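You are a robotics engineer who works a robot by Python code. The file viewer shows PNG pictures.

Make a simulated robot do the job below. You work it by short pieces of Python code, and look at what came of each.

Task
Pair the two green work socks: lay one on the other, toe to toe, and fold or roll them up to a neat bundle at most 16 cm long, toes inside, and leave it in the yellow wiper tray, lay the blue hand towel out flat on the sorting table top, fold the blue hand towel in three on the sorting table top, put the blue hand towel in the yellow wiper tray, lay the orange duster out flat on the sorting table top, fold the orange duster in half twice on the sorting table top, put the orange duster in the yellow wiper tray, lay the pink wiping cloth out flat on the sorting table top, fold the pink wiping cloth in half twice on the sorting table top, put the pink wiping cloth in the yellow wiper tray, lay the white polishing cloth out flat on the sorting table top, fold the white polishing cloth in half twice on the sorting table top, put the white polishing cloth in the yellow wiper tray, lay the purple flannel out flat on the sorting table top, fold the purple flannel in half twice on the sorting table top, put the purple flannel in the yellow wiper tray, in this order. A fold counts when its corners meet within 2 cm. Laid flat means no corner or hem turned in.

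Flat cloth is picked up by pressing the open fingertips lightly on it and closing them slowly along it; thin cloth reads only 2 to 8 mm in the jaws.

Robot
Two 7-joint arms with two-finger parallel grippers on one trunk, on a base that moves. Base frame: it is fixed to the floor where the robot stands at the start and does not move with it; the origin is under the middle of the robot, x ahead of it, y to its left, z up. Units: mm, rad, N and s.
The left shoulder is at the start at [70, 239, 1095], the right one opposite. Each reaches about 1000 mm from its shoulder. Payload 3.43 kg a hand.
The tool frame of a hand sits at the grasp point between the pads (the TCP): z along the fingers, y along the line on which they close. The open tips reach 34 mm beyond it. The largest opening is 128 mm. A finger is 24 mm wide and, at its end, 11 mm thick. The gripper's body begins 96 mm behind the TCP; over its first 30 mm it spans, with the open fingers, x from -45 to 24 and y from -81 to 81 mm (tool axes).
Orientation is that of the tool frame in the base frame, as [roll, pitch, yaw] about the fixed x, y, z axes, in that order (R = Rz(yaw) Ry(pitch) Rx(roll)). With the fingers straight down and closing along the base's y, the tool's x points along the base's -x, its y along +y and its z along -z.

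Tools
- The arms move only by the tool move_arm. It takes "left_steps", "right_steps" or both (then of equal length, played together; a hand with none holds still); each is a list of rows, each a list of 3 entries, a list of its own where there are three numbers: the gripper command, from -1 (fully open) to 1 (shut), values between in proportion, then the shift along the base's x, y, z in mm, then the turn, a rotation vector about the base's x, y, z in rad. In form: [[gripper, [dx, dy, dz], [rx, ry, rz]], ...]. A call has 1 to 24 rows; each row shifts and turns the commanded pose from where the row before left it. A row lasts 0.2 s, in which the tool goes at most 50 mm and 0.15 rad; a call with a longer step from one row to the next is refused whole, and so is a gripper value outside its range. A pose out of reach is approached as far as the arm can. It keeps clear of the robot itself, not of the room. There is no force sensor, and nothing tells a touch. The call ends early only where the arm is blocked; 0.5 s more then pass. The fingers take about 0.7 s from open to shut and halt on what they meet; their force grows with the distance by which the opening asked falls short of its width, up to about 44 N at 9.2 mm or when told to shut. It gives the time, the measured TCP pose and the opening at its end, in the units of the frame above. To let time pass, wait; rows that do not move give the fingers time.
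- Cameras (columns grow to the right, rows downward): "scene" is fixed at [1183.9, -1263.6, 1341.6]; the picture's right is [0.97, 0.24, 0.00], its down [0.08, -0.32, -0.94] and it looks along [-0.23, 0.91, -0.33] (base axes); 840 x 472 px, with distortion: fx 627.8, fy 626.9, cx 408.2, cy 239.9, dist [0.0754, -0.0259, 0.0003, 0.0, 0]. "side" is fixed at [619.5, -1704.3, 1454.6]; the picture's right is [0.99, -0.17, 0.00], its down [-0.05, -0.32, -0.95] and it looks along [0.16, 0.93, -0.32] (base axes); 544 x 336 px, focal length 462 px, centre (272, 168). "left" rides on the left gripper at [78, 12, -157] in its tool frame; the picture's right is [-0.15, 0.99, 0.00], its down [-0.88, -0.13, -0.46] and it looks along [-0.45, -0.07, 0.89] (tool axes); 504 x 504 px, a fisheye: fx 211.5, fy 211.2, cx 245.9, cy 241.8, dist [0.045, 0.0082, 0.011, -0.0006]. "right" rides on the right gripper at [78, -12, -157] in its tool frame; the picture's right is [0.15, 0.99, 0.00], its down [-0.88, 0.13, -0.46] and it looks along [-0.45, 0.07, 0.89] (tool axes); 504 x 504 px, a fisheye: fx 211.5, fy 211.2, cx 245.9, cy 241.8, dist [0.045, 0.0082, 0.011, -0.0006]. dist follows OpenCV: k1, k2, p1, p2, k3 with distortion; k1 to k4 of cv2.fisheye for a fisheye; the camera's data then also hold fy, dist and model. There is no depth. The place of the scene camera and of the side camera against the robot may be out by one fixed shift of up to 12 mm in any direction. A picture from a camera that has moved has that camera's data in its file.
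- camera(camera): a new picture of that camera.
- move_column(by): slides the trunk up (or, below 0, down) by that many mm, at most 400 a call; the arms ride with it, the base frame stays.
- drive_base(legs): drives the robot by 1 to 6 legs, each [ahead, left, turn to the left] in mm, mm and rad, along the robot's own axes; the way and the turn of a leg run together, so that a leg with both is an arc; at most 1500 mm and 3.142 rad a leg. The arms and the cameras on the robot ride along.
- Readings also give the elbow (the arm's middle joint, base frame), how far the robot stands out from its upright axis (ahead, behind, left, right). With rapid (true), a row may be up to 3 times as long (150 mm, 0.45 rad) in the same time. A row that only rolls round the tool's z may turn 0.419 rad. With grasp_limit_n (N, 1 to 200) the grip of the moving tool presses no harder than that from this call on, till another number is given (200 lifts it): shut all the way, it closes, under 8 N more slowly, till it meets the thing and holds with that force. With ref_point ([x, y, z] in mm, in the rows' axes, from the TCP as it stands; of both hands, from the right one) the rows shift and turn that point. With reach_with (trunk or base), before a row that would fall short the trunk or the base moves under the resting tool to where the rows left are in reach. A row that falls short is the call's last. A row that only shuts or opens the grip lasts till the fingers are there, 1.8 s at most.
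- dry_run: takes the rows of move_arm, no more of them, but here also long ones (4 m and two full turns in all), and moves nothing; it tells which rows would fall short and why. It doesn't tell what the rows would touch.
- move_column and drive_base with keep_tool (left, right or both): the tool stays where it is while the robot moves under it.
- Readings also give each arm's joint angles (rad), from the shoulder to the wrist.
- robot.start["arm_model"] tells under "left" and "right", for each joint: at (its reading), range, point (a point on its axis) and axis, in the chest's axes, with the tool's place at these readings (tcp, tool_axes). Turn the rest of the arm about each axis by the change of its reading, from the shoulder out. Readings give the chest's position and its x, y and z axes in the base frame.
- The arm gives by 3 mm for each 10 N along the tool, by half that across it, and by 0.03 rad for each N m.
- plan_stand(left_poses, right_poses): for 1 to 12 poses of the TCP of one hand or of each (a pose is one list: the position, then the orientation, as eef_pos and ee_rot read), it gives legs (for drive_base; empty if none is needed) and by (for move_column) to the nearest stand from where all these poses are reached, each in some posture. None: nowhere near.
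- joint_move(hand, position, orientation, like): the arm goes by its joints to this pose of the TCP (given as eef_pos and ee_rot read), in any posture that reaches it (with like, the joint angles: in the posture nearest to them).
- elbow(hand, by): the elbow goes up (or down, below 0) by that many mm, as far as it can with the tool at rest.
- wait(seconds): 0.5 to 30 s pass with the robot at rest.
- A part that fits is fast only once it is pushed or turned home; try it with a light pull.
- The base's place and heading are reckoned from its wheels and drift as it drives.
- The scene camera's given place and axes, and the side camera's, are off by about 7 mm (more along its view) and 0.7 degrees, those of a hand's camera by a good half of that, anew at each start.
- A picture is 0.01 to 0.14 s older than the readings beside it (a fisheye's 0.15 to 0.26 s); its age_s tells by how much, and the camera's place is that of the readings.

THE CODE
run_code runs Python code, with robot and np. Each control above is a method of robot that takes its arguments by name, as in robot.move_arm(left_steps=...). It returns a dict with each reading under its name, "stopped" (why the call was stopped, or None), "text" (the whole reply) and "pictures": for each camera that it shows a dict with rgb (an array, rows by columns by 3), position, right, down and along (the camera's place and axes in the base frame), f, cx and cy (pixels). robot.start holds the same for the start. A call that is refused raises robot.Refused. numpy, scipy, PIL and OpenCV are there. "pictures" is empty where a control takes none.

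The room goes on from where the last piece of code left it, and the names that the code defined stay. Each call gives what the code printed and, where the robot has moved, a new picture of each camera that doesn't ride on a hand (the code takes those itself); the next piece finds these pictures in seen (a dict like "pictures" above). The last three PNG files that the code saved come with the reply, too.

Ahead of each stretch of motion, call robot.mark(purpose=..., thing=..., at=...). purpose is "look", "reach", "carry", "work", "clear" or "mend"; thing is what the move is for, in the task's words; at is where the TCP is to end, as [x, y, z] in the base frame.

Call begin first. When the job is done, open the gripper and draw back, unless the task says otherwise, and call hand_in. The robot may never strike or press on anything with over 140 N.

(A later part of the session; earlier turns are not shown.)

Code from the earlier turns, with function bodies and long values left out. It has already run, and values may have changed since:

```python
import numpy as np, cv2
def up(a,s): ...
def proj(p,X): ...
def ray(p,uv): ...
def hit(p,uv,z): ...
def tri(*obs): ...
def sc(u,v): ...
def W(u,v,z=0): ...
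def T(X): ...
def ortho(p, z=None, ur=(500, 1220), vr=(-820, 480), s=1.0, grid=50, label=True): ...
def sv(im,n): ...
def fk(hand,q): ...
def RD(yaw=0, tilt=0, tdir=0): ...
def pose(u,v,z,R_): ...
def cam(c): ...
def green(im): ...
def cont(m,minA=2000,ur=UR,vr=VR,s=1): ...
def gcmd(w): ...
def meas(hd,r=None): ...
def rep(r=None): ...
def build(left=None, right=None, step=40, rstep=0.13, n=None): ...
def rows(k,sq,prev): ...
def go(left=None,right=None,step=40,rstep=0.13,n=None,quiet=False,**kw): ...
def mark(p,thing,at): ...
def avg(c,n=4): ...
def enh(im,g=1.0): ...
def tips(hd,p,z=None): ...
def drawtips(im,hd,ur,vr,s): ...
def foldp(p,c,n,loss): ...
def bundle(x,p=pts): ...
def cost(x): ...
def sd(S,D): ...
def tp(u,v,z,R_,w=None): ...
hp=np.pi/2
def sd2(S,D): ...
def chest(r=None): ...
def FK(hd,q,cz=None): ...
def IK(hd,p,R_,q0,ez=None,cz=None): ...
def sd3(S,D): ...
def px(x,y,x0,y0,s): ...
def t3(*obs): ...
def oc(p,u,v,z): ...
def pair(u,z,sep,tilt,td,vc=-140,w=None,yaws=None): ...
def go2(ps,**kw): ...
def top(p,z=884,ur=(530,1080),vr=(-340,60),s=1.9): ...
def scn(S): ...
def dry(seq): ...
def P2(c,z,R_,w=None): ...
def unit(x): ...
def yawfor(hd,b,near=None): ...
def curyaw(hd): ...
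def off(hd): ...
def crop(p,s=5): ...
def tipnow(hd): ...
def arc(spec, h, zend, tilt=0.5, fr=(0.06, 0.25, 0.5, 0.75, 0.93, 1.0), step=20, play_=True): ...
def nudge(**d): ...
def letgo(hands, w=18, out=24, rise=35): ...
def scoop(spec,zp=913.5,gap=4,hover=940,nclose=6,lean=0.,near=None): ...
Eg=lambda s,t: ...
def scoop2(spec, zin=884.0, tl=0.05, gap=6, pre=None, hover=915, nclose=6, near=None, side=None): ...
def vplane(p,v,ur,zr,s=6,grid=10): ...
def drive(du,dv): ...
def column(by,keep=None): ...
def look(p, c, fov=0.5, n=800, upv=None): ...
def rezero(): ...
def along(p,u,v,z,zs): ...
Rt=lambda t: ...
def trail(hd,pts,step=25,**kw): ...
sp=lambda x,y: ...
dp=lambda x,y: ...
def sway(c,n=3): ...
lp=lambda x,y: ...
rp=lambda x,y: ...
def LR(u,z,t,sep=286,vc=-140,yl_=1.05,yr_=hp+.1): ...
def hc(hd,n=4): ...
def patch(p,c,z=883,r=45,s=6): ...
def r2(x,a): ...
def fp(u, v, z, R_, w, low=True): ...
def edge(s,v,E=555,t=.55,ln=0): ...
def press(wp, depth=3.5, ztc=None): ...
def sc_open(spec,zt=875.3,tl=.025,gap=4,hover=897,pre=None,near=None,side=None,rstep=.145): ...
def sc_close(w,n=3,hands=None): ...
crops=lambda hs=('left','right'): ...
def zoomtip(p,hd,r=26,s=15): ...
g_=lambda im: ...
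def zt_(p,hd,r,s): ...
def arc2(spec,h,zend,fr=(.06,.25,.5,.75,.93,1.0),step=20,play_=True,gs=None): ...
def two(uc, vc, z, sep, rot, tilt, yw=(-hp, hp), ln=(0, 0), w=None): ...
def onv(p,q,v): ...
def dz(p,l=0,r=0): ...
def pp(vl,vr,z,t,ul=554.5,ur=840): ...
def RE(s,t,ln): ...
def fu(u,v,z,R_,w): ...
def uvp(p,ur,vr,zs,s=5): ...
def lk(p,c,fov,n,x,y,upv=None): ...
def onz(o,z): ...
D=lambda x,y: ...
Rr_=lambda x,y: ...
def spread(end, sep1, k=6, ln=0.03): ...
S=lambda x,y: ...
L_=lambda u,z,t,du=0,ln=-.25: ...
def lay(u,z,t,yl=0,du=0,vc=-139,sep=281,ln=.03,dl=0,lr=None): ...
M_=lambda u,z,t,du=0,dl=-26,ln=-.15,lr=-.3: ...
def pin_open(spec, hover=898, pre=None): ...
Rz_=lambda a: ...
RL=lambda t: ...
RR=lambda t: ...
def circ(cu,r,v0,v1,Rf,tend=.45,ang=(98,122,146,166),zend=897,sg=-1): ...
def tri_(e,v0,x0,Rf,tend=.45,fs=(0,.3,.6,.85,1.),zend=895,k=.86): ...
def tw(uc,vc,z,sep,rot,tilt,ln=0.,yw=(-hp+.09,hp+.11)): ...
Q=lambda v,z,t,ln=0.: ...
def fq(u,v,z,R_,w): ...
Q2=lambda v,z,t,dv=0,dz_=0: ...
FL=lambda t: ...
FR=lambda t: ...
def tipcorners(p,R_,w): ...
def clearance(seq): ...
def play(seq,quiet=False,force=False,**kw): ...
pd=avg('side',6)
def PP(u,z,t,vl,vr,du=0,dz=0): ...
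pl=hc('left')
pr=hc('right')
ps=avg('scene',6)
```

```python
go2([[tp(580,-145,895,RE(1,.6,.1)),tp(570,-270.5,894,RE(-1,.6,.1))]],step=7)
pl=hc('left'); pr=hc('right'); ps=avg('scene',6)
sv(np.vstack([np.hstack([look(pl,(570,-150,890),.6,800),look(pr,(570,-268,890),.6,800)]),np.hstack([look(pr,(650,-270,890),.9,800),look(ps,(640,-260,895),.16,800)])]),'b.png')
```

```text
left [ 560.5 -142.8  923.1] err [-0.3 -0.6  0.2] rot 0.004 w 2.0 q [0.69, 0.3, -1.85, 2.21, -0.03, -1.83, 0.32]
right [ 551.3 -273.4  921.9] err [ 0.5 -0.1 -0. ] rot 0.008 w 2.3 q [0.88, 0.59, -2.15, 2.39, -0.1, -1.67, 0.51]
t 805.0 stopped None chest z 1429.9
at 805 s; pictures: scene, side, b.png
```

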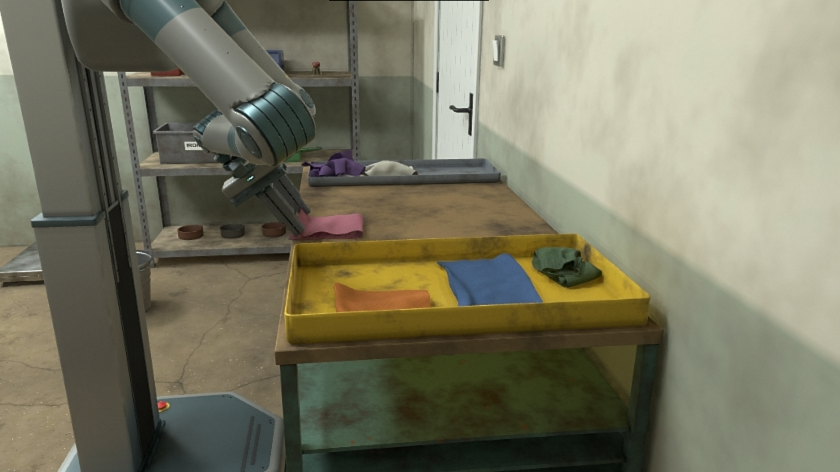

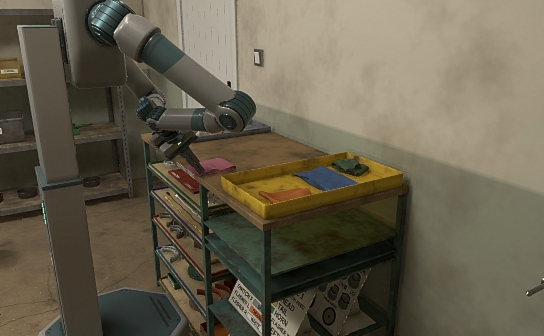

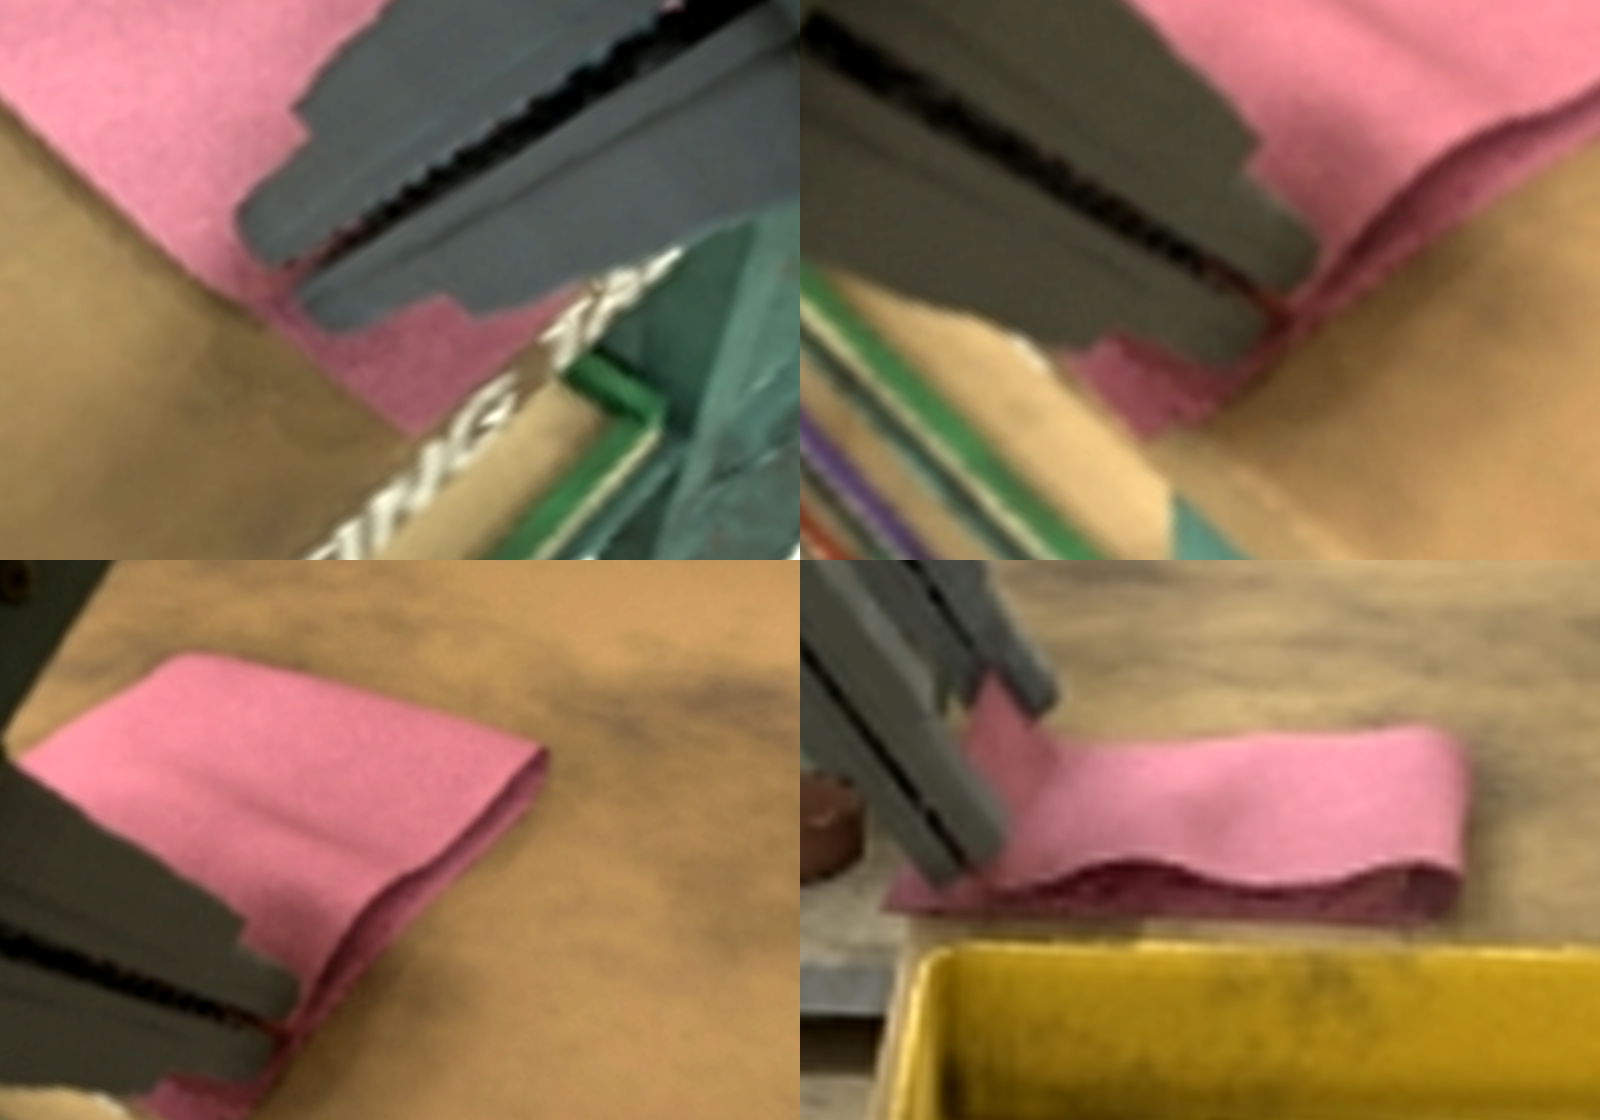

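```python
sv(np.hstack([top(pl,884,(510,650),(-230,-100),5.5),top(pr,884,(510,650),(-320,-190),5.5)]),'a.png')
for h,p in (('left',pl),('right',pr)):
    P_,R_,w=meas(h); t_=P_+34*T(R_.apply([0,0,1])); print(h,t_.round(1))
print(onz(lk(pl,(570,-150,890),.6,800,412,440),884),onz(lk(pr,(570,-268,890),.6,800,345,440),882),onz(lk(pr,(570,-268,890),.6,800,405,418),885))
print('right tip edge',onz(lk(pr,(570,-268,890),.6,800,480,312),893),'left tip edge',onz(lk(pl,(570,-150,890),.6,800,283,283),894))
sv(np.hstack([look(pr,(620,-280,890),.45,800),look(ps,(610,-280,890),.08,800)]),'b.png')
```

```text
left [ 579.7 -145.7  895.2]
right [ 570.3 -270.4  893.9]
[ 551.5 -131.9  884. ] [ 546.4 -280.8  882. ] [ 554.4 -285.6  885. ]
right tip edge [ 572.6 -283.3  893. ] left tip edge [ 580.7 -135.2  894. ]
at 805 s; pictures: a.png, b.png
```

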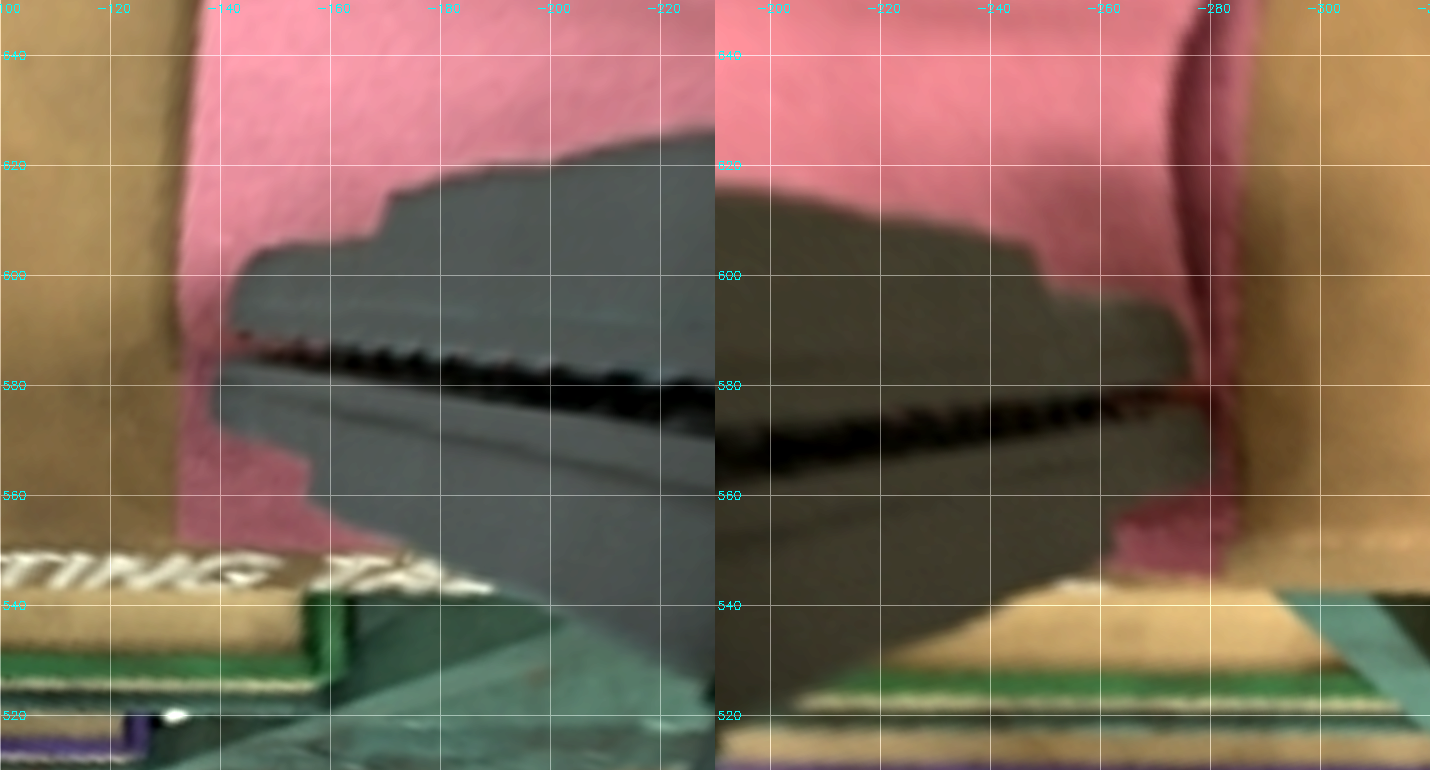

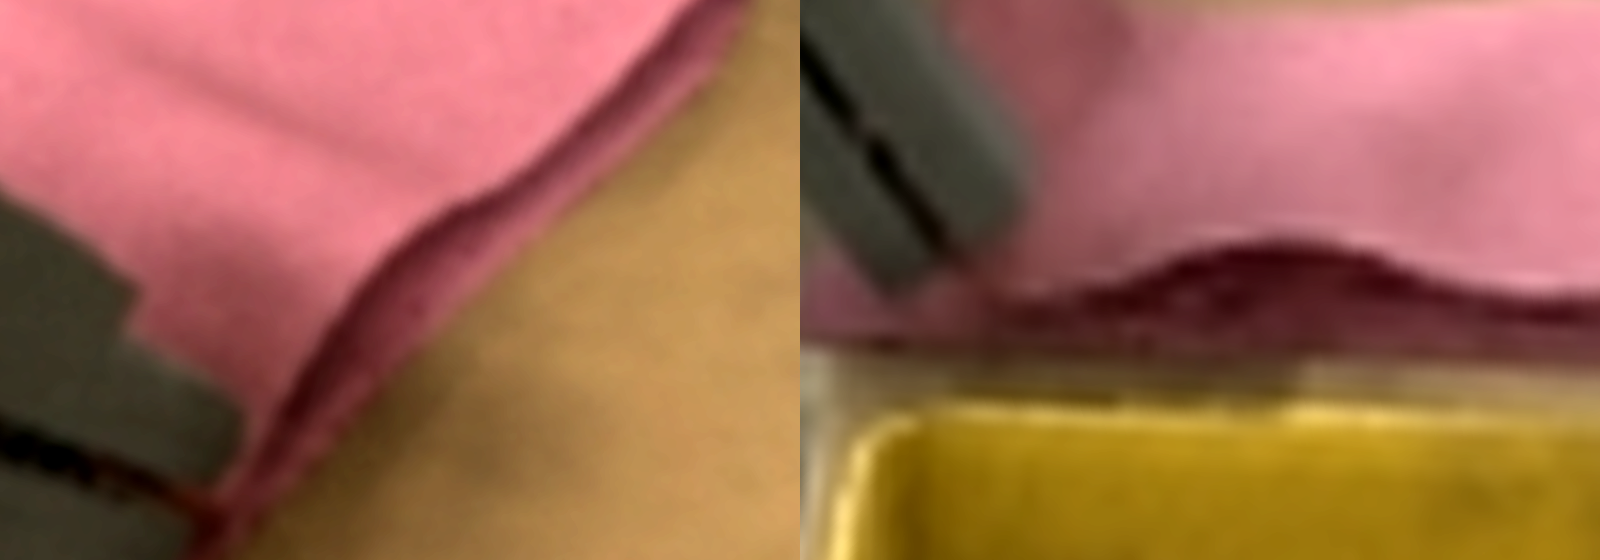

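```python
mark('clear','pink wiping cloth',(540,-208,960))
letgo(['left','right'],w=20,out=26,rise=22)
pl=hc('left'); pr=hc('right'); ps=avg('scene',6)
sv(np.hstack([top(pl,886,(510,760),(-320,-90),3.3),top(pr,886,(510,760),(-320,-90),3.3)]),'a.png')
sv(np.vstack([np.hstack([look(pl,(560,-145,888),.45,800),look(pr,(560,-275,888),.45,800)]),np.hstack([look(pr,(630,-270,890),.9,800),look(ps,(630,-260,895),.16,800)])]),'b.png')
```

```text
at 807 s; pictures: scene, side, a.png, b.png
```

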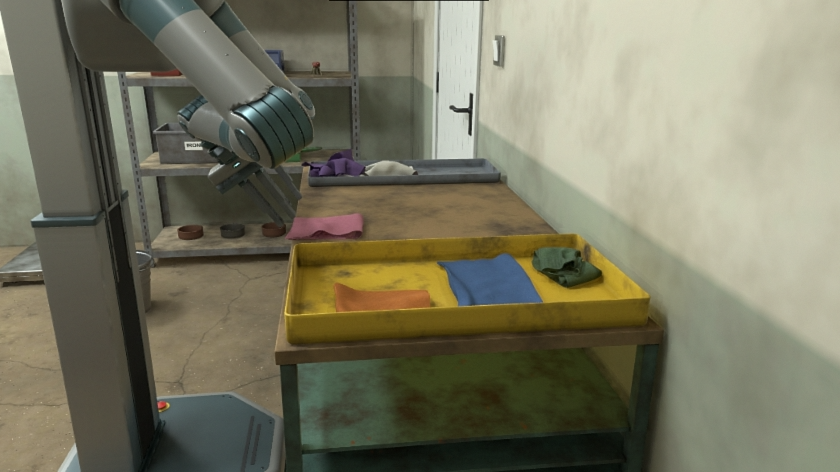

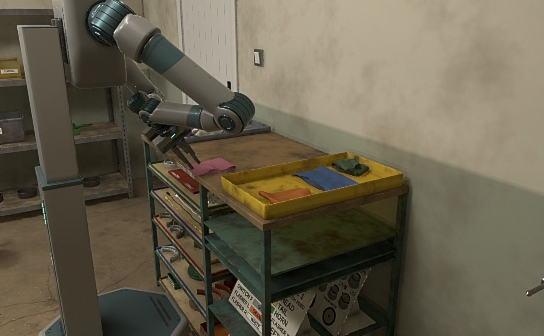

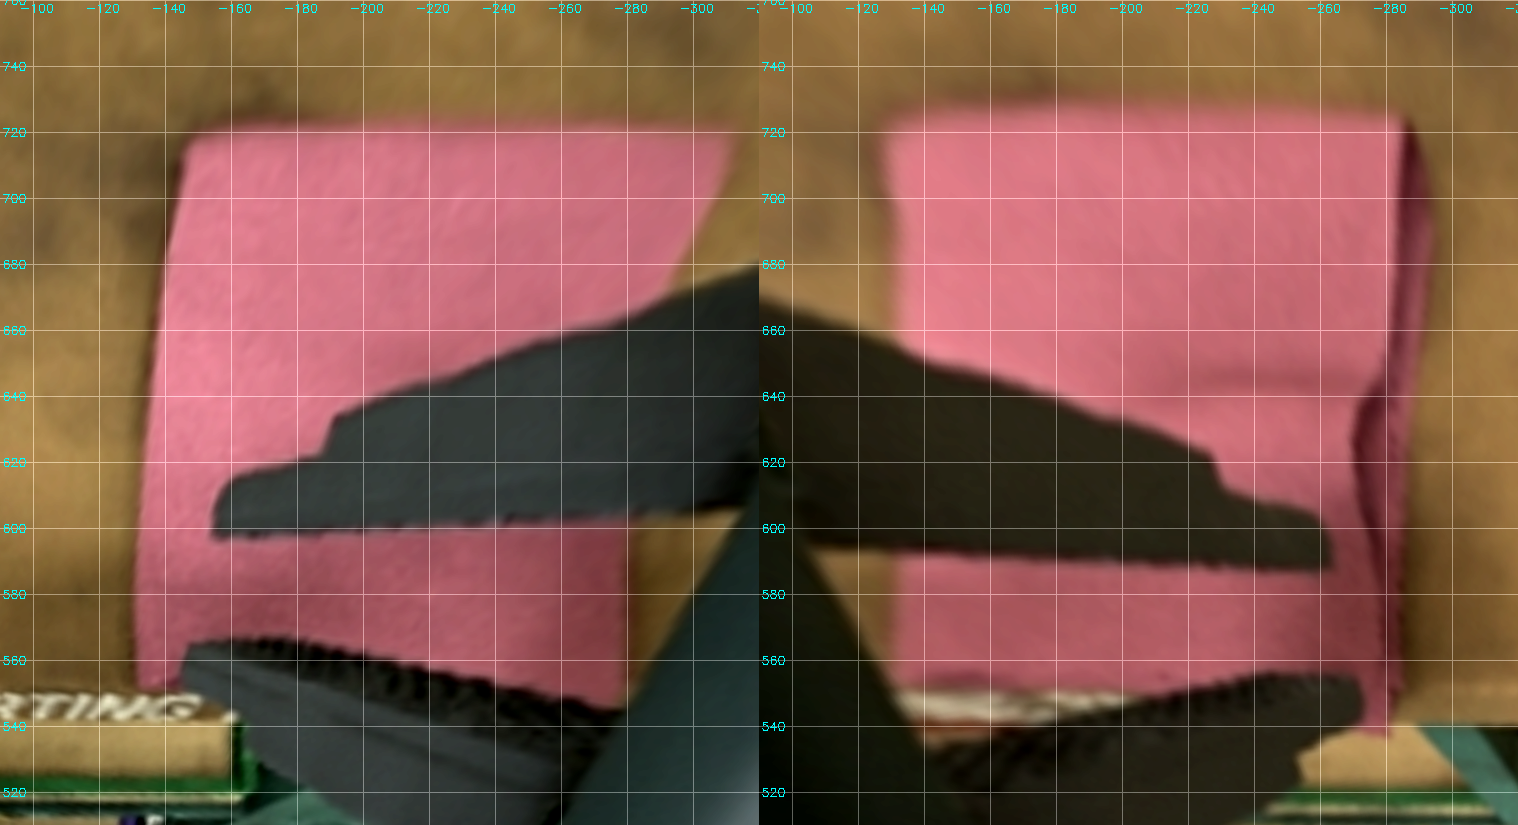

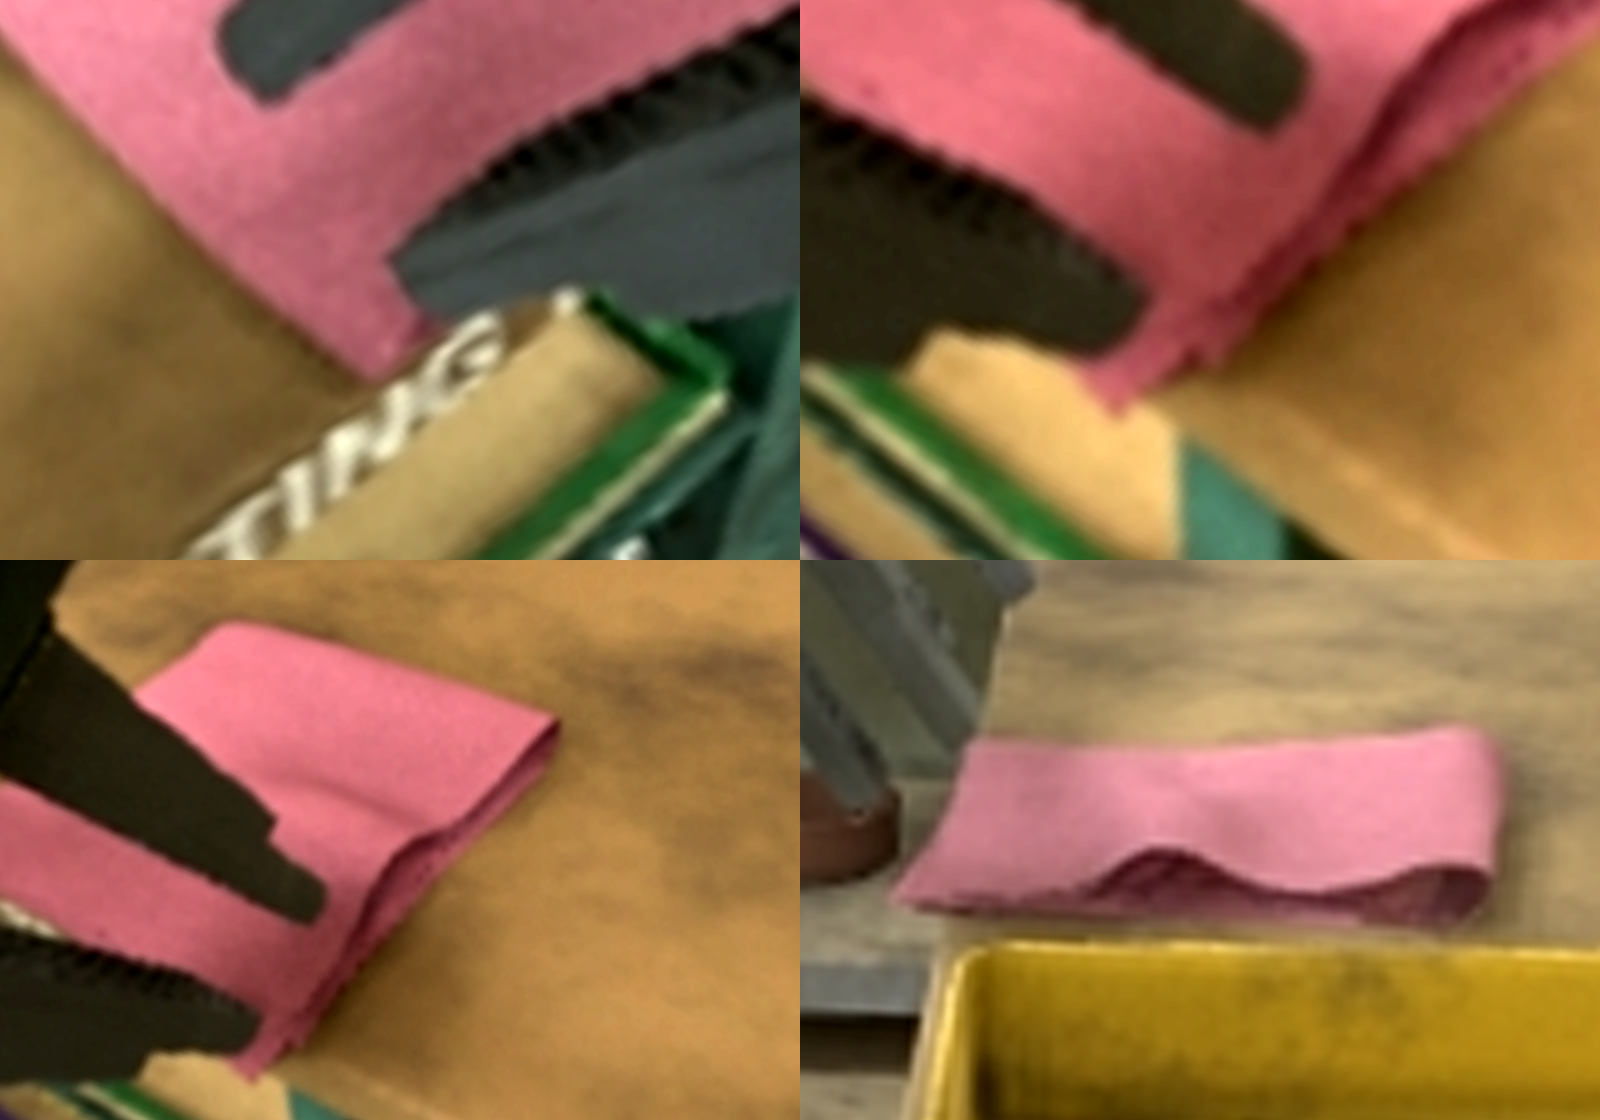

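```python
mark('reach','pink wiping cloth',(530,-262,905))
Rr=RE(-1,.6,.1)
go(None,[fp(520,-268,900,Rr,60),fu(585,-262,903,Rr,98)],step=20)
pr=hc('right',8); ps=avg('scene',8); pl=hc('left',6)
sv(np.hstack([patch(pr,(555,-270),885,40,9),look(pr,(550,-278,885),.3,1028)[:720]]),'a.png')
sv(np.hstack([look(ps,(555,-278,888),.05,800),look(pl,(555,-260,888),.4,800)]),'b.png')
```

```text
left [ 535.9 -137.1  953.3] err [ 0.2 -0.   0.9] rot 0.006 w 20.4 q [0.68, 0.28, -1.86, 2.32, -0.04, -1.95, 0.32]
right [ 526.2 -262.8  903.2] err [ 0.9 -0.7 -0.2] rot 0.008 w 98.4 q [0.82, 0.54, -2.17, 2.36, -0.15, -1.71, 0.53]
t 808.2 stopped None chest z 1430.5
Traceback (most recent call last):
  File "code263", line 6, in <module>
    sv(np.hstack([patch(pr,(555,-270),885,40,9),look(pr,(550,-278,885),.3,1028)[:720]]),'a.png')
       ~~~~~~~~~^^^^^^^^^^^^^^^^^^^^^^^^^^^^^^^^^^^^^^^^^^^^^^^^^^^^^^^^^^^^^^^^^^^^^^^
ValueError: all the input array dimensions except for the concatenation axis must match exactly, but along dimension 0, the array at index 0 has size 720 and the array at index 1 has size 719
at 808 s; pictures: scene, side
```

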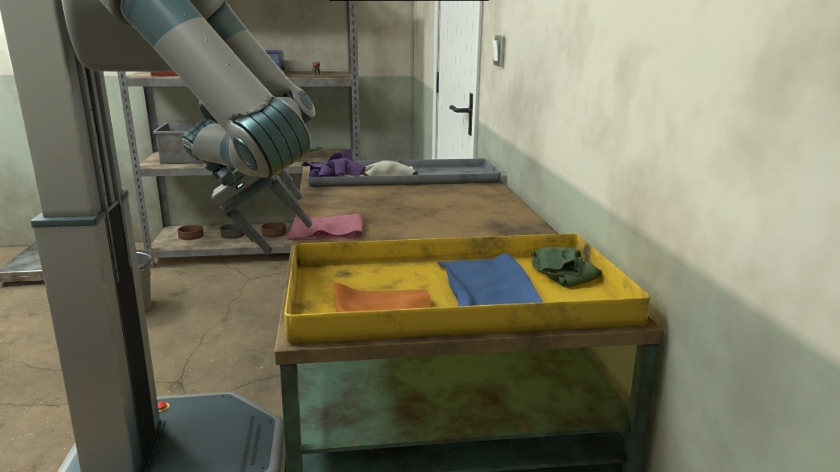

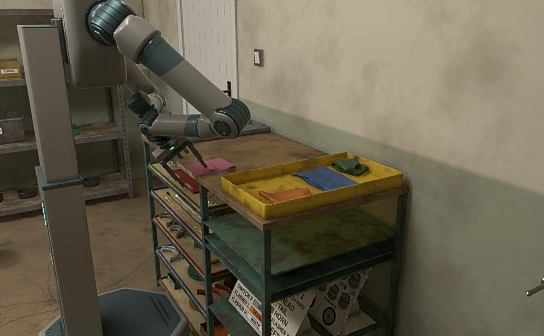

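```python
def hs(*ims):
    h=max(i.shape[0] for i in ims); return np.hstack([np.pad(i,((0,h-i.shape[0]),(0,0),(0,0))) for i in ims])
def vs(*ims):
    w=max(i.shape[1] for i in ims); return np.vstack([np.pad(i,((0,0),(0,w-i.shape[1]),(0,0))) for i in ims])
sv(hs(patch(pr,(555,-270),885,40,9),look(pr,(550,-278,885),.3,900)),'a.png')
sv(hs(look(ps,(555,-278,888),.05,800),look(pr,(555,-200,888),.8,800)),'b.png')
```

```text
at 808 s; pictures: a.png, b.png
```

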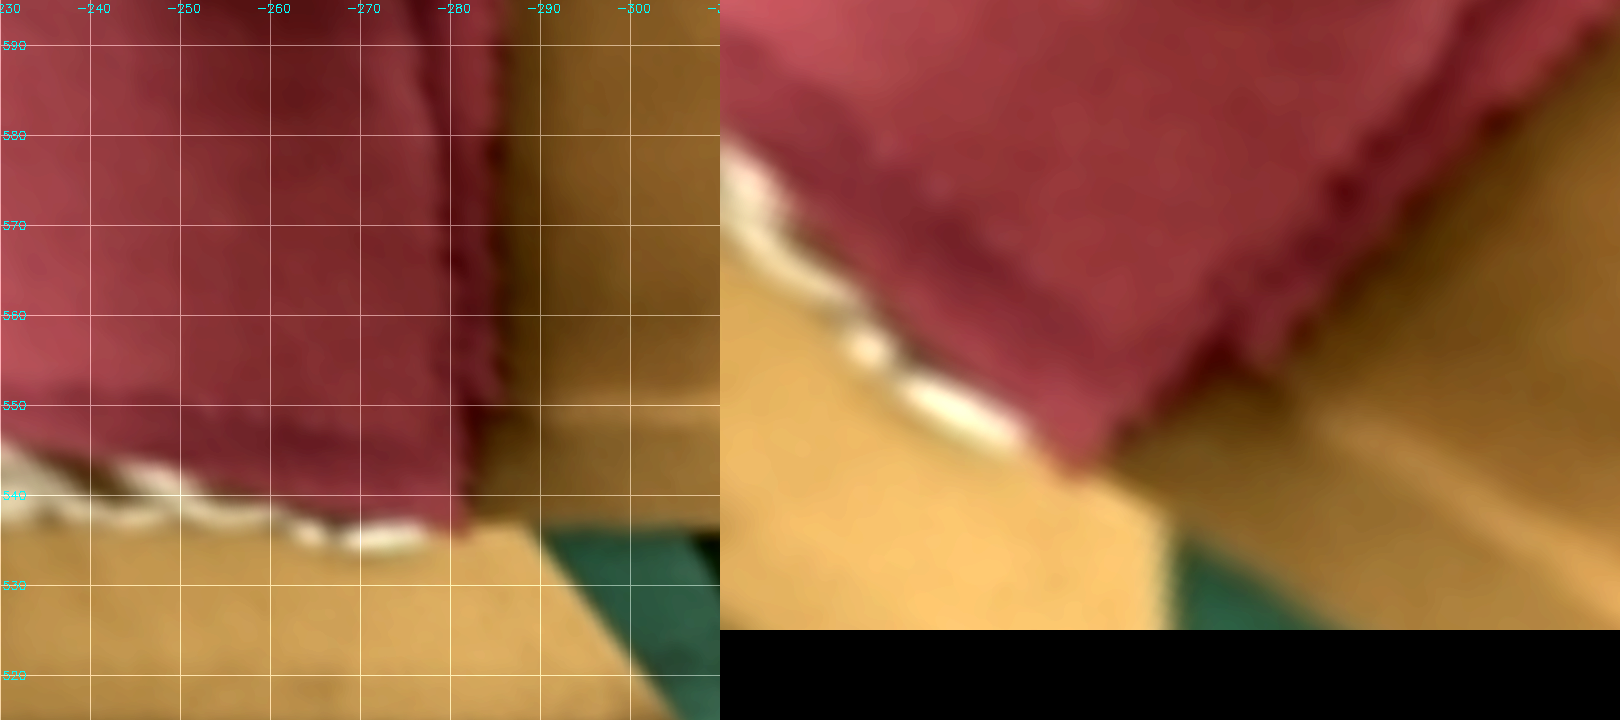

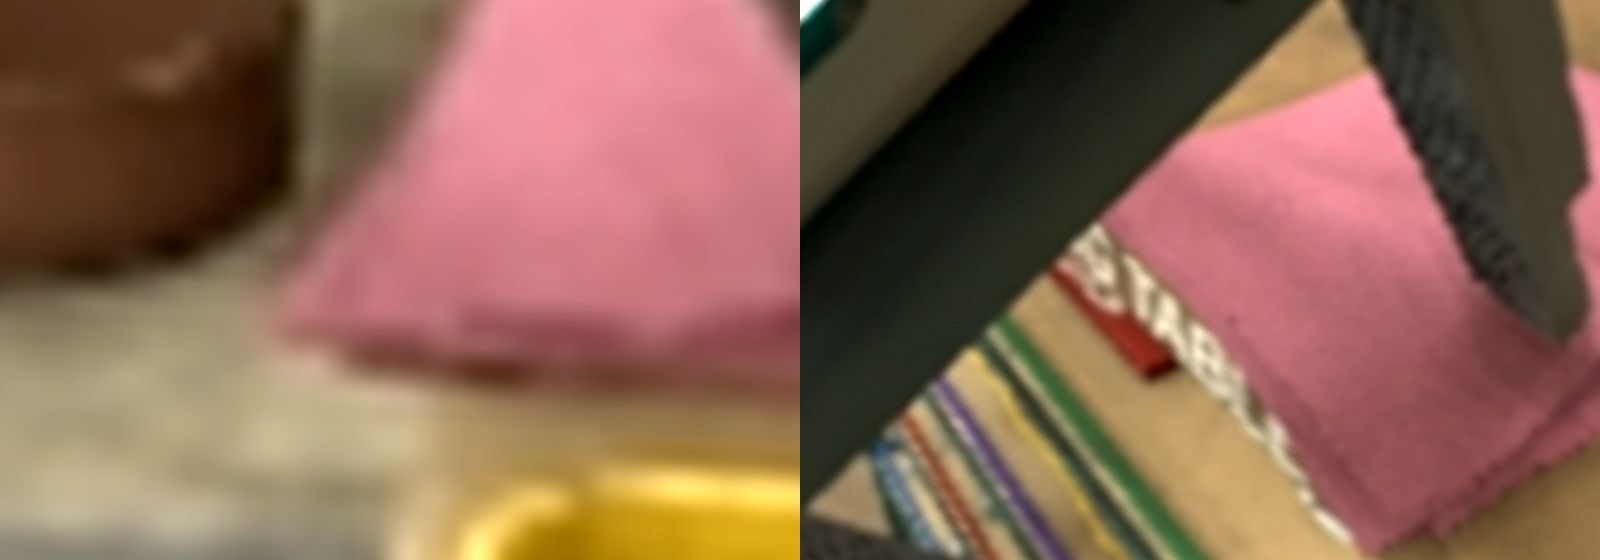

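```python
Rg=RD(hp+.5,.95,.5)
mark('reach','pink wiping cloth',(520,-287,905))
wp=[fu(584,-264,884,Rr,98),fu(566,-264,884,Rr,98),fu(568,-264,902,Rr,98),fp(528,-280,850,Rg,80),fp(542,-275,862,Rg,56)]
sq=build(None,wp,step=[9,9,12,20,10]); print(dry(sq),clearance(sq))
play(sq)
pr=hc('right',6); ps=avg('scene',6)
sv(vs(hs(look(pr,(540,-278,880),.5,800),look(ps,(545,-278,885),.08,800)),hs(top(pr,884,(500,660),(-330,-100),3.4),look(hc('left'),(545,-260,885),.5,800))),'a.png')
```

```text
every row is in reach None
left [ 536.4 -137.2  953.1] err [ 0.6 -0.1  0.7] rot 0.004 w 20.4 q [0.68, 0.28, -1.86, 2.32, -0.04, -1.95, 0.32]
right [ 533.1 -280.1  904.4] err [ 1.1  0.3 -0.2] rot 0.007 w 56.1 q [0.64, 0.81, -2.14, 2.26, -0.79, -1.27, 0.13]
t 811.2 stopped None chest z 1430.1
at 811 s; pictures: scene, side, a.png
```

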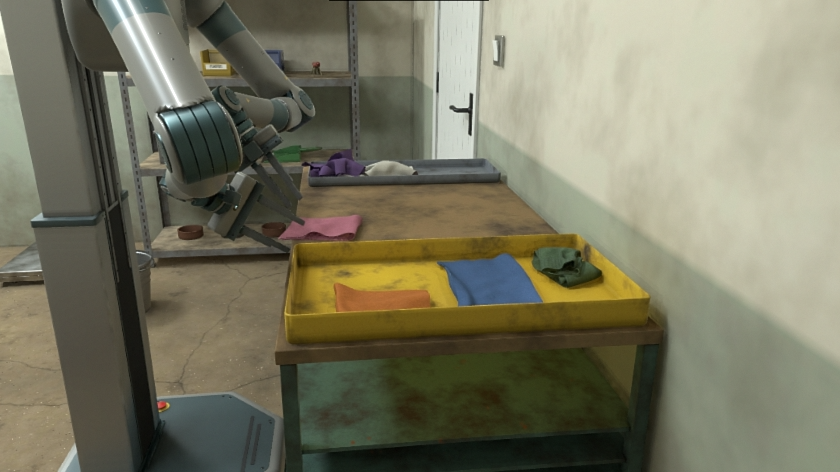

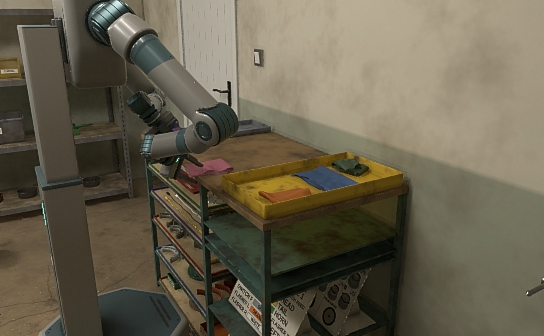

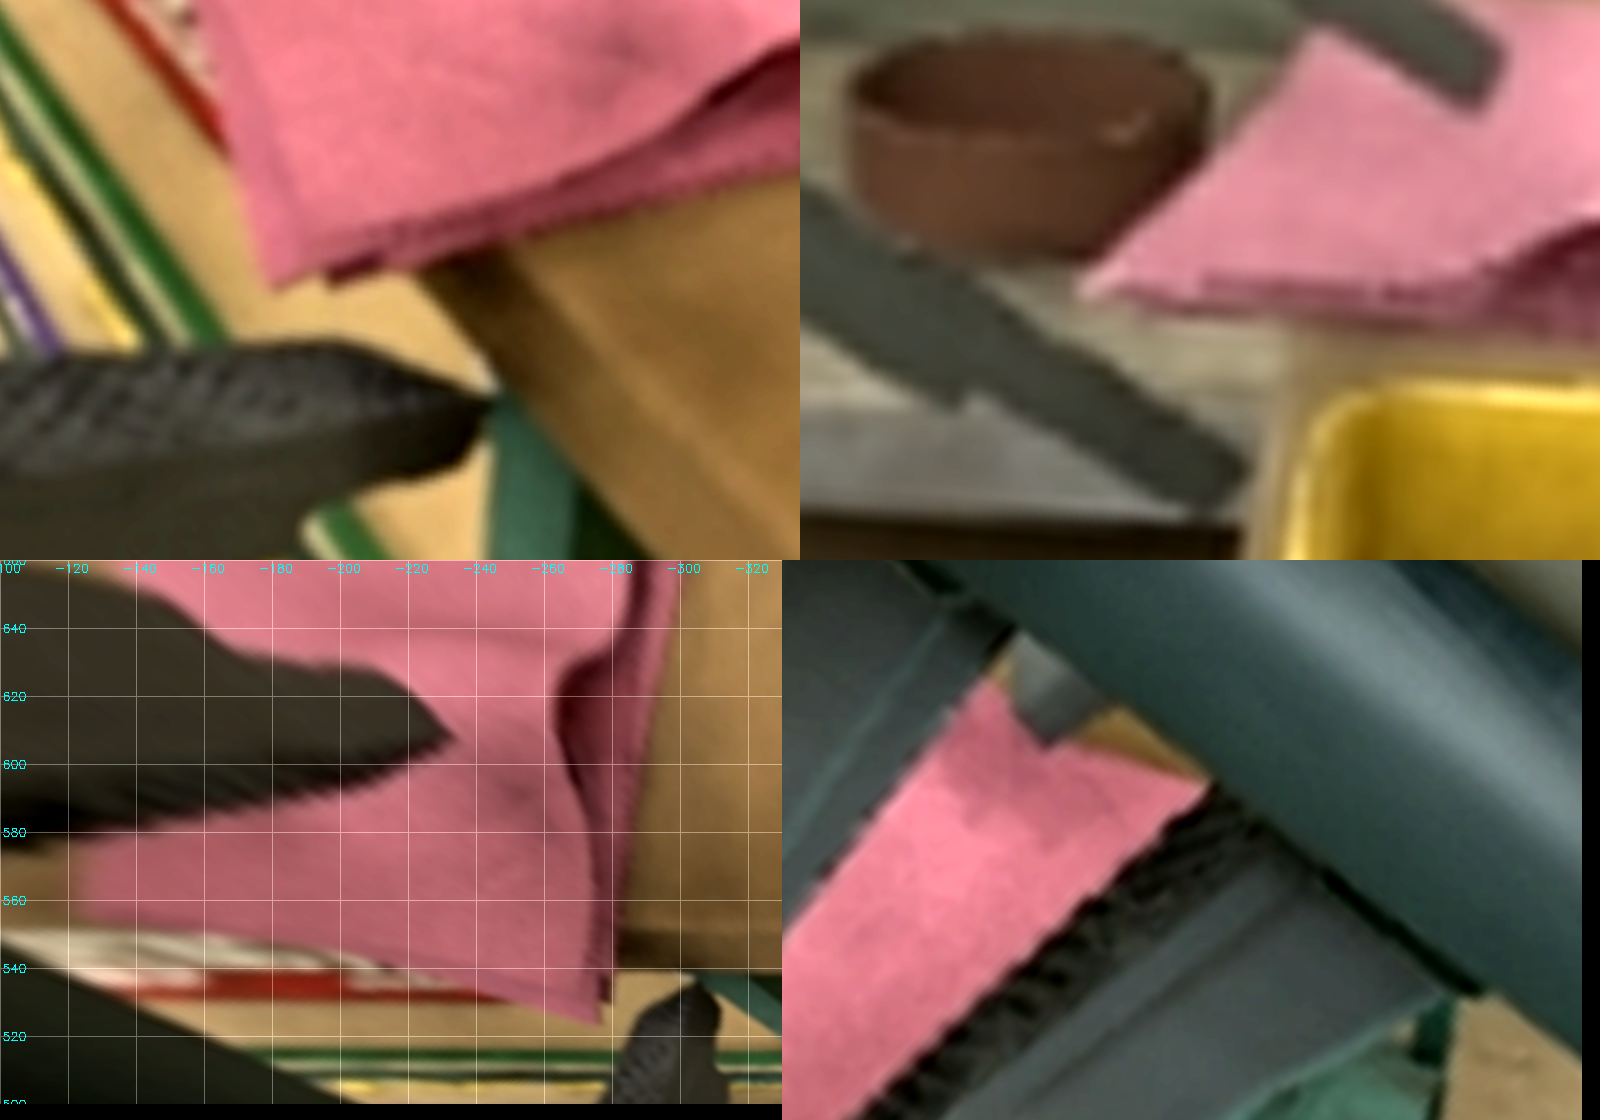

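```python
mark('reach','pink wiping cloth',(527,-278,913))
go(None,[fp(541,-270,880,Rg,44),fp(544,-269,892,Rg,34),fp(551,-266,893,Rg,28)],step=[9,6,4],quiet=True)
a=hc('right',3); s_=avg('scene',4)
go(None,[fp(552,-265.5,893.5,Rg,0)],n=[4])
pr=hc('right',4)
sv(vs(hs(look(a,(545,-275,893),.4,800),look(s_,(545,-278,890),.08,800)),hs(look(pr,(545,-275,893),.4,800),look(avg('scene',4),(545,-278,890),.08,800))),'a.png')
```

```text
left [ 535.8 -137.5  953.2] err [ 0.1 -0.4  0.8] rot 0.004 w 20.4 q [0.68, 0.28, -1.86, 2.32, -0.04, -1.95, 0.32]
right [ 529.6 -278.6  913.3] err [1.9 0.2 0. ] rot 0.013 w 3.1 q [0.63, 0.82, -2.13, 2.28, -0.8, -1.27, 0.11]
t 814.1 stopped None chest z 1430.1
at 814 s; pictures: scene, side, a.png
```

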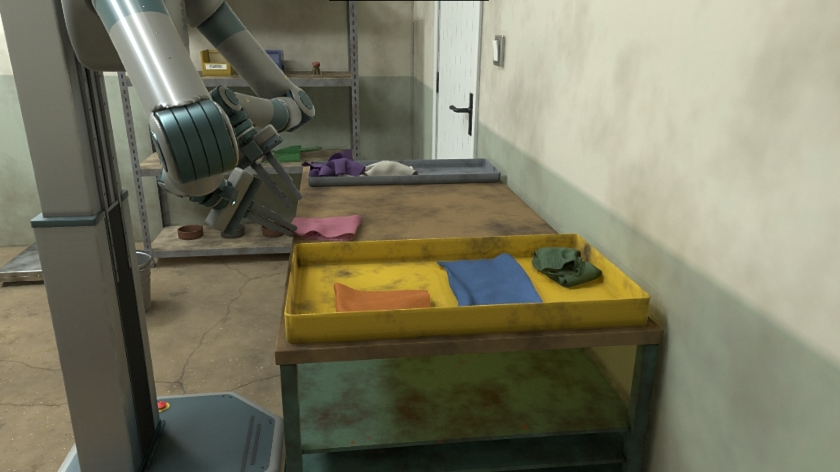

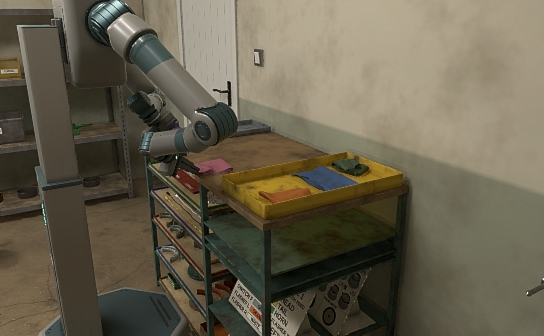

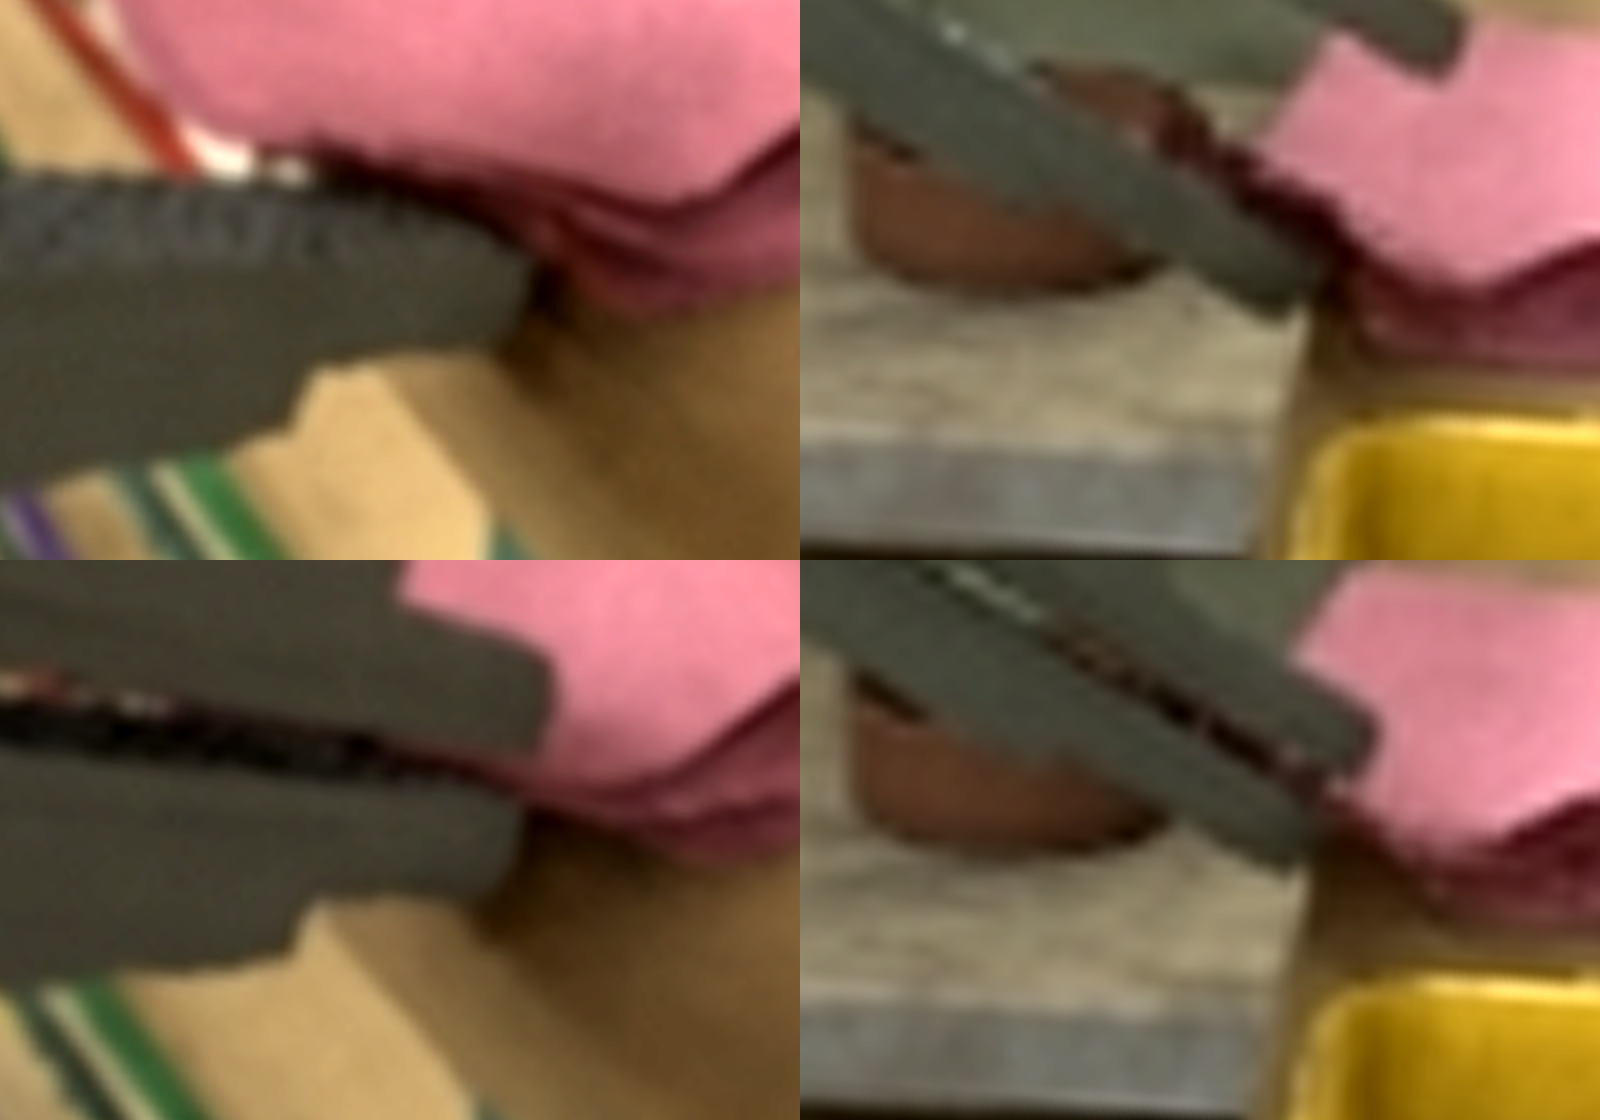

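```python
mark('carry','pink wiping cloth',(680,-320,1210))
R=[tp(556,-264,900,Rg),tp(580,-255,950,RD(hp+.5,.8,.5)),tp(625,-245,1040,RD(hp+.55,.4,.55)),tp(670,-270,1130,RD(hp+.6,.1,.6)),tp(700,-340,1175,RD(hp+.62,0,.6))]
L=[tp(560,-100,960,RE(1,.55,.1),30),tp(610,-10,1010,RE(1,.4,.1),40),tp(700,90,1045,RE(1,.2,.05),50),tp(780,180,1050,RE(1,.05,0),50),tp(830,235,1040,RE(1,0,0),50)]
go(L,R,step=32)
pr=hc('right',3); ps=avg('scene',4); pd=avg('side',4); pl=hc('left',6)
sv(hs(look(ps,(700,-340,1070),.28,700),look(pd,(700,-340,1070),.24,700),crop(pr,4)),'a.png')
sv(top(pl,895,(540,1000),(130,400),3),'b.png')
```

```text
Traceback (most recent call last):
  File "code267", line 5, in <module>
    go(L,R,step=32)
    ~~^^^^^^^^^^^^^
  File "code6", line 71, in go
    def go(left=None,right=None,step=40,rstep=0.13,n=None,quiet=False,**kw): return play(build(left,right,step,rstep,n),quiet,**kw)
                                                                                    ~~~~^^^^^^^^^^^^^^^^^^^^^^^^^^^^^^^^^^^^^^^^^^^
  File "code241", line 21, in play
    if 'every row is in reach' not in t: raise RuntimeError('dry: '+t)
                                         ^^^^^^^^^^^^^^^^^^^^^^^^^^^^^
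RuntimeError: dry: left hand would fall short: row 4, 5, 6 (row 4: joint 4 at its end (1 is at the shoulder); short by 25.0 mm and 0.035 rad; another posture of the arm reaches the last pose; with reach_with the robot looks for a place from which the rows are in reach)
right hand would fall short: row 7, 8, 9, 10, 11, 12, 13, 14, 15, 16, 17, 18 (row 7: joint 4 at its end (1 is at the shoulder); short by 12.0 mm and 0.035 rad; another posture of the arm reaches the last pose; with reach_with the robot looks for a place from which the rows are in reach)
at 814 s; pictures: scene, side
```

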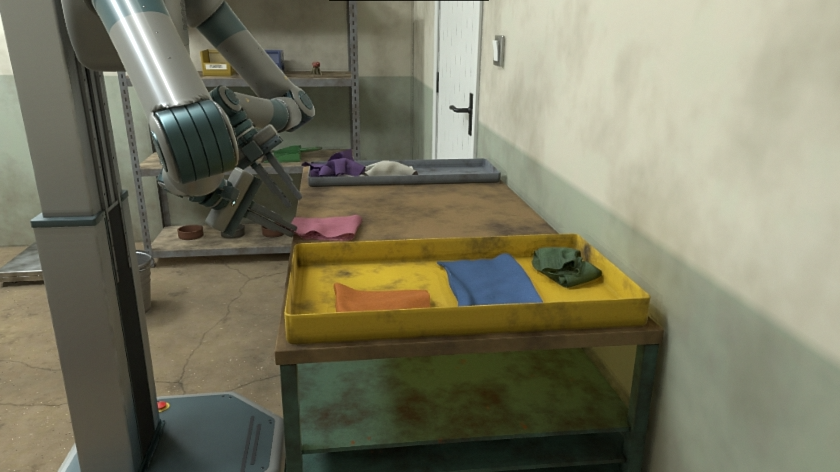

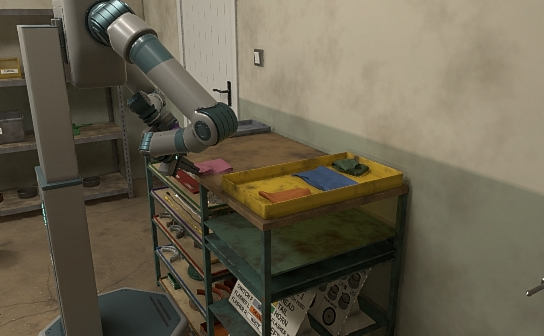

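```python
mark('carry','pink wiping cloth',(720,-350,1210))
R=[tp(556,-264,900,RD(hp+.5,.88,.5)),tp(585,-252,945,RD(hp+.5,.55,.5)),tp(640,-235,1020,RD(hp+.55,.15,.55)),tp(690,-260,1115,RD(hp+.6,0,.6)),tp(720,-350,1175,RD(hp+.62,0,.6))]
L=[tp(570,-105,940,RE(1,.5,.1),30),tp(640,-20,975,RE(1,.25,.1),40),tp(715,80,1020,RE(1,.1,.05),50),tp(785,170,1040,RE(1,0,0),50),tp(830,235,1040,RE(1,0,0),50)]
go(L,R,step=32)
pr=hc('right',3); ps=avg('scene',4); pd=avg('side',4); pl=hc('left',6)
sv(hs(look(ps,(720,-350,1070),.28,700),look(pd,(720,-350,1070),.24,700),crop(pr,4)),'a.png')
sv(top(pl,895,(540,1000),(130,400),3),'b.png')
```

```text
left [ 830.9  231.8 1074.2] err [ 0.9 -3.2  0.2] rot 0.008 w 50.3 q [1.23, 0.94, -1.37, 1.66, 1.36, -1.5, -0.86]
right [ 718.6 -350.4 1209.5] err [-1.4 -0.4  0.5] rot 0.005 w 3.2 q [1.68, 0.82, -1.67, 2.13, 1.63, -1.52, -0.88]
t 819.2 stopped None chest z 1429.4
at 820 s; pictures: scene, side, a.png, b.png
```

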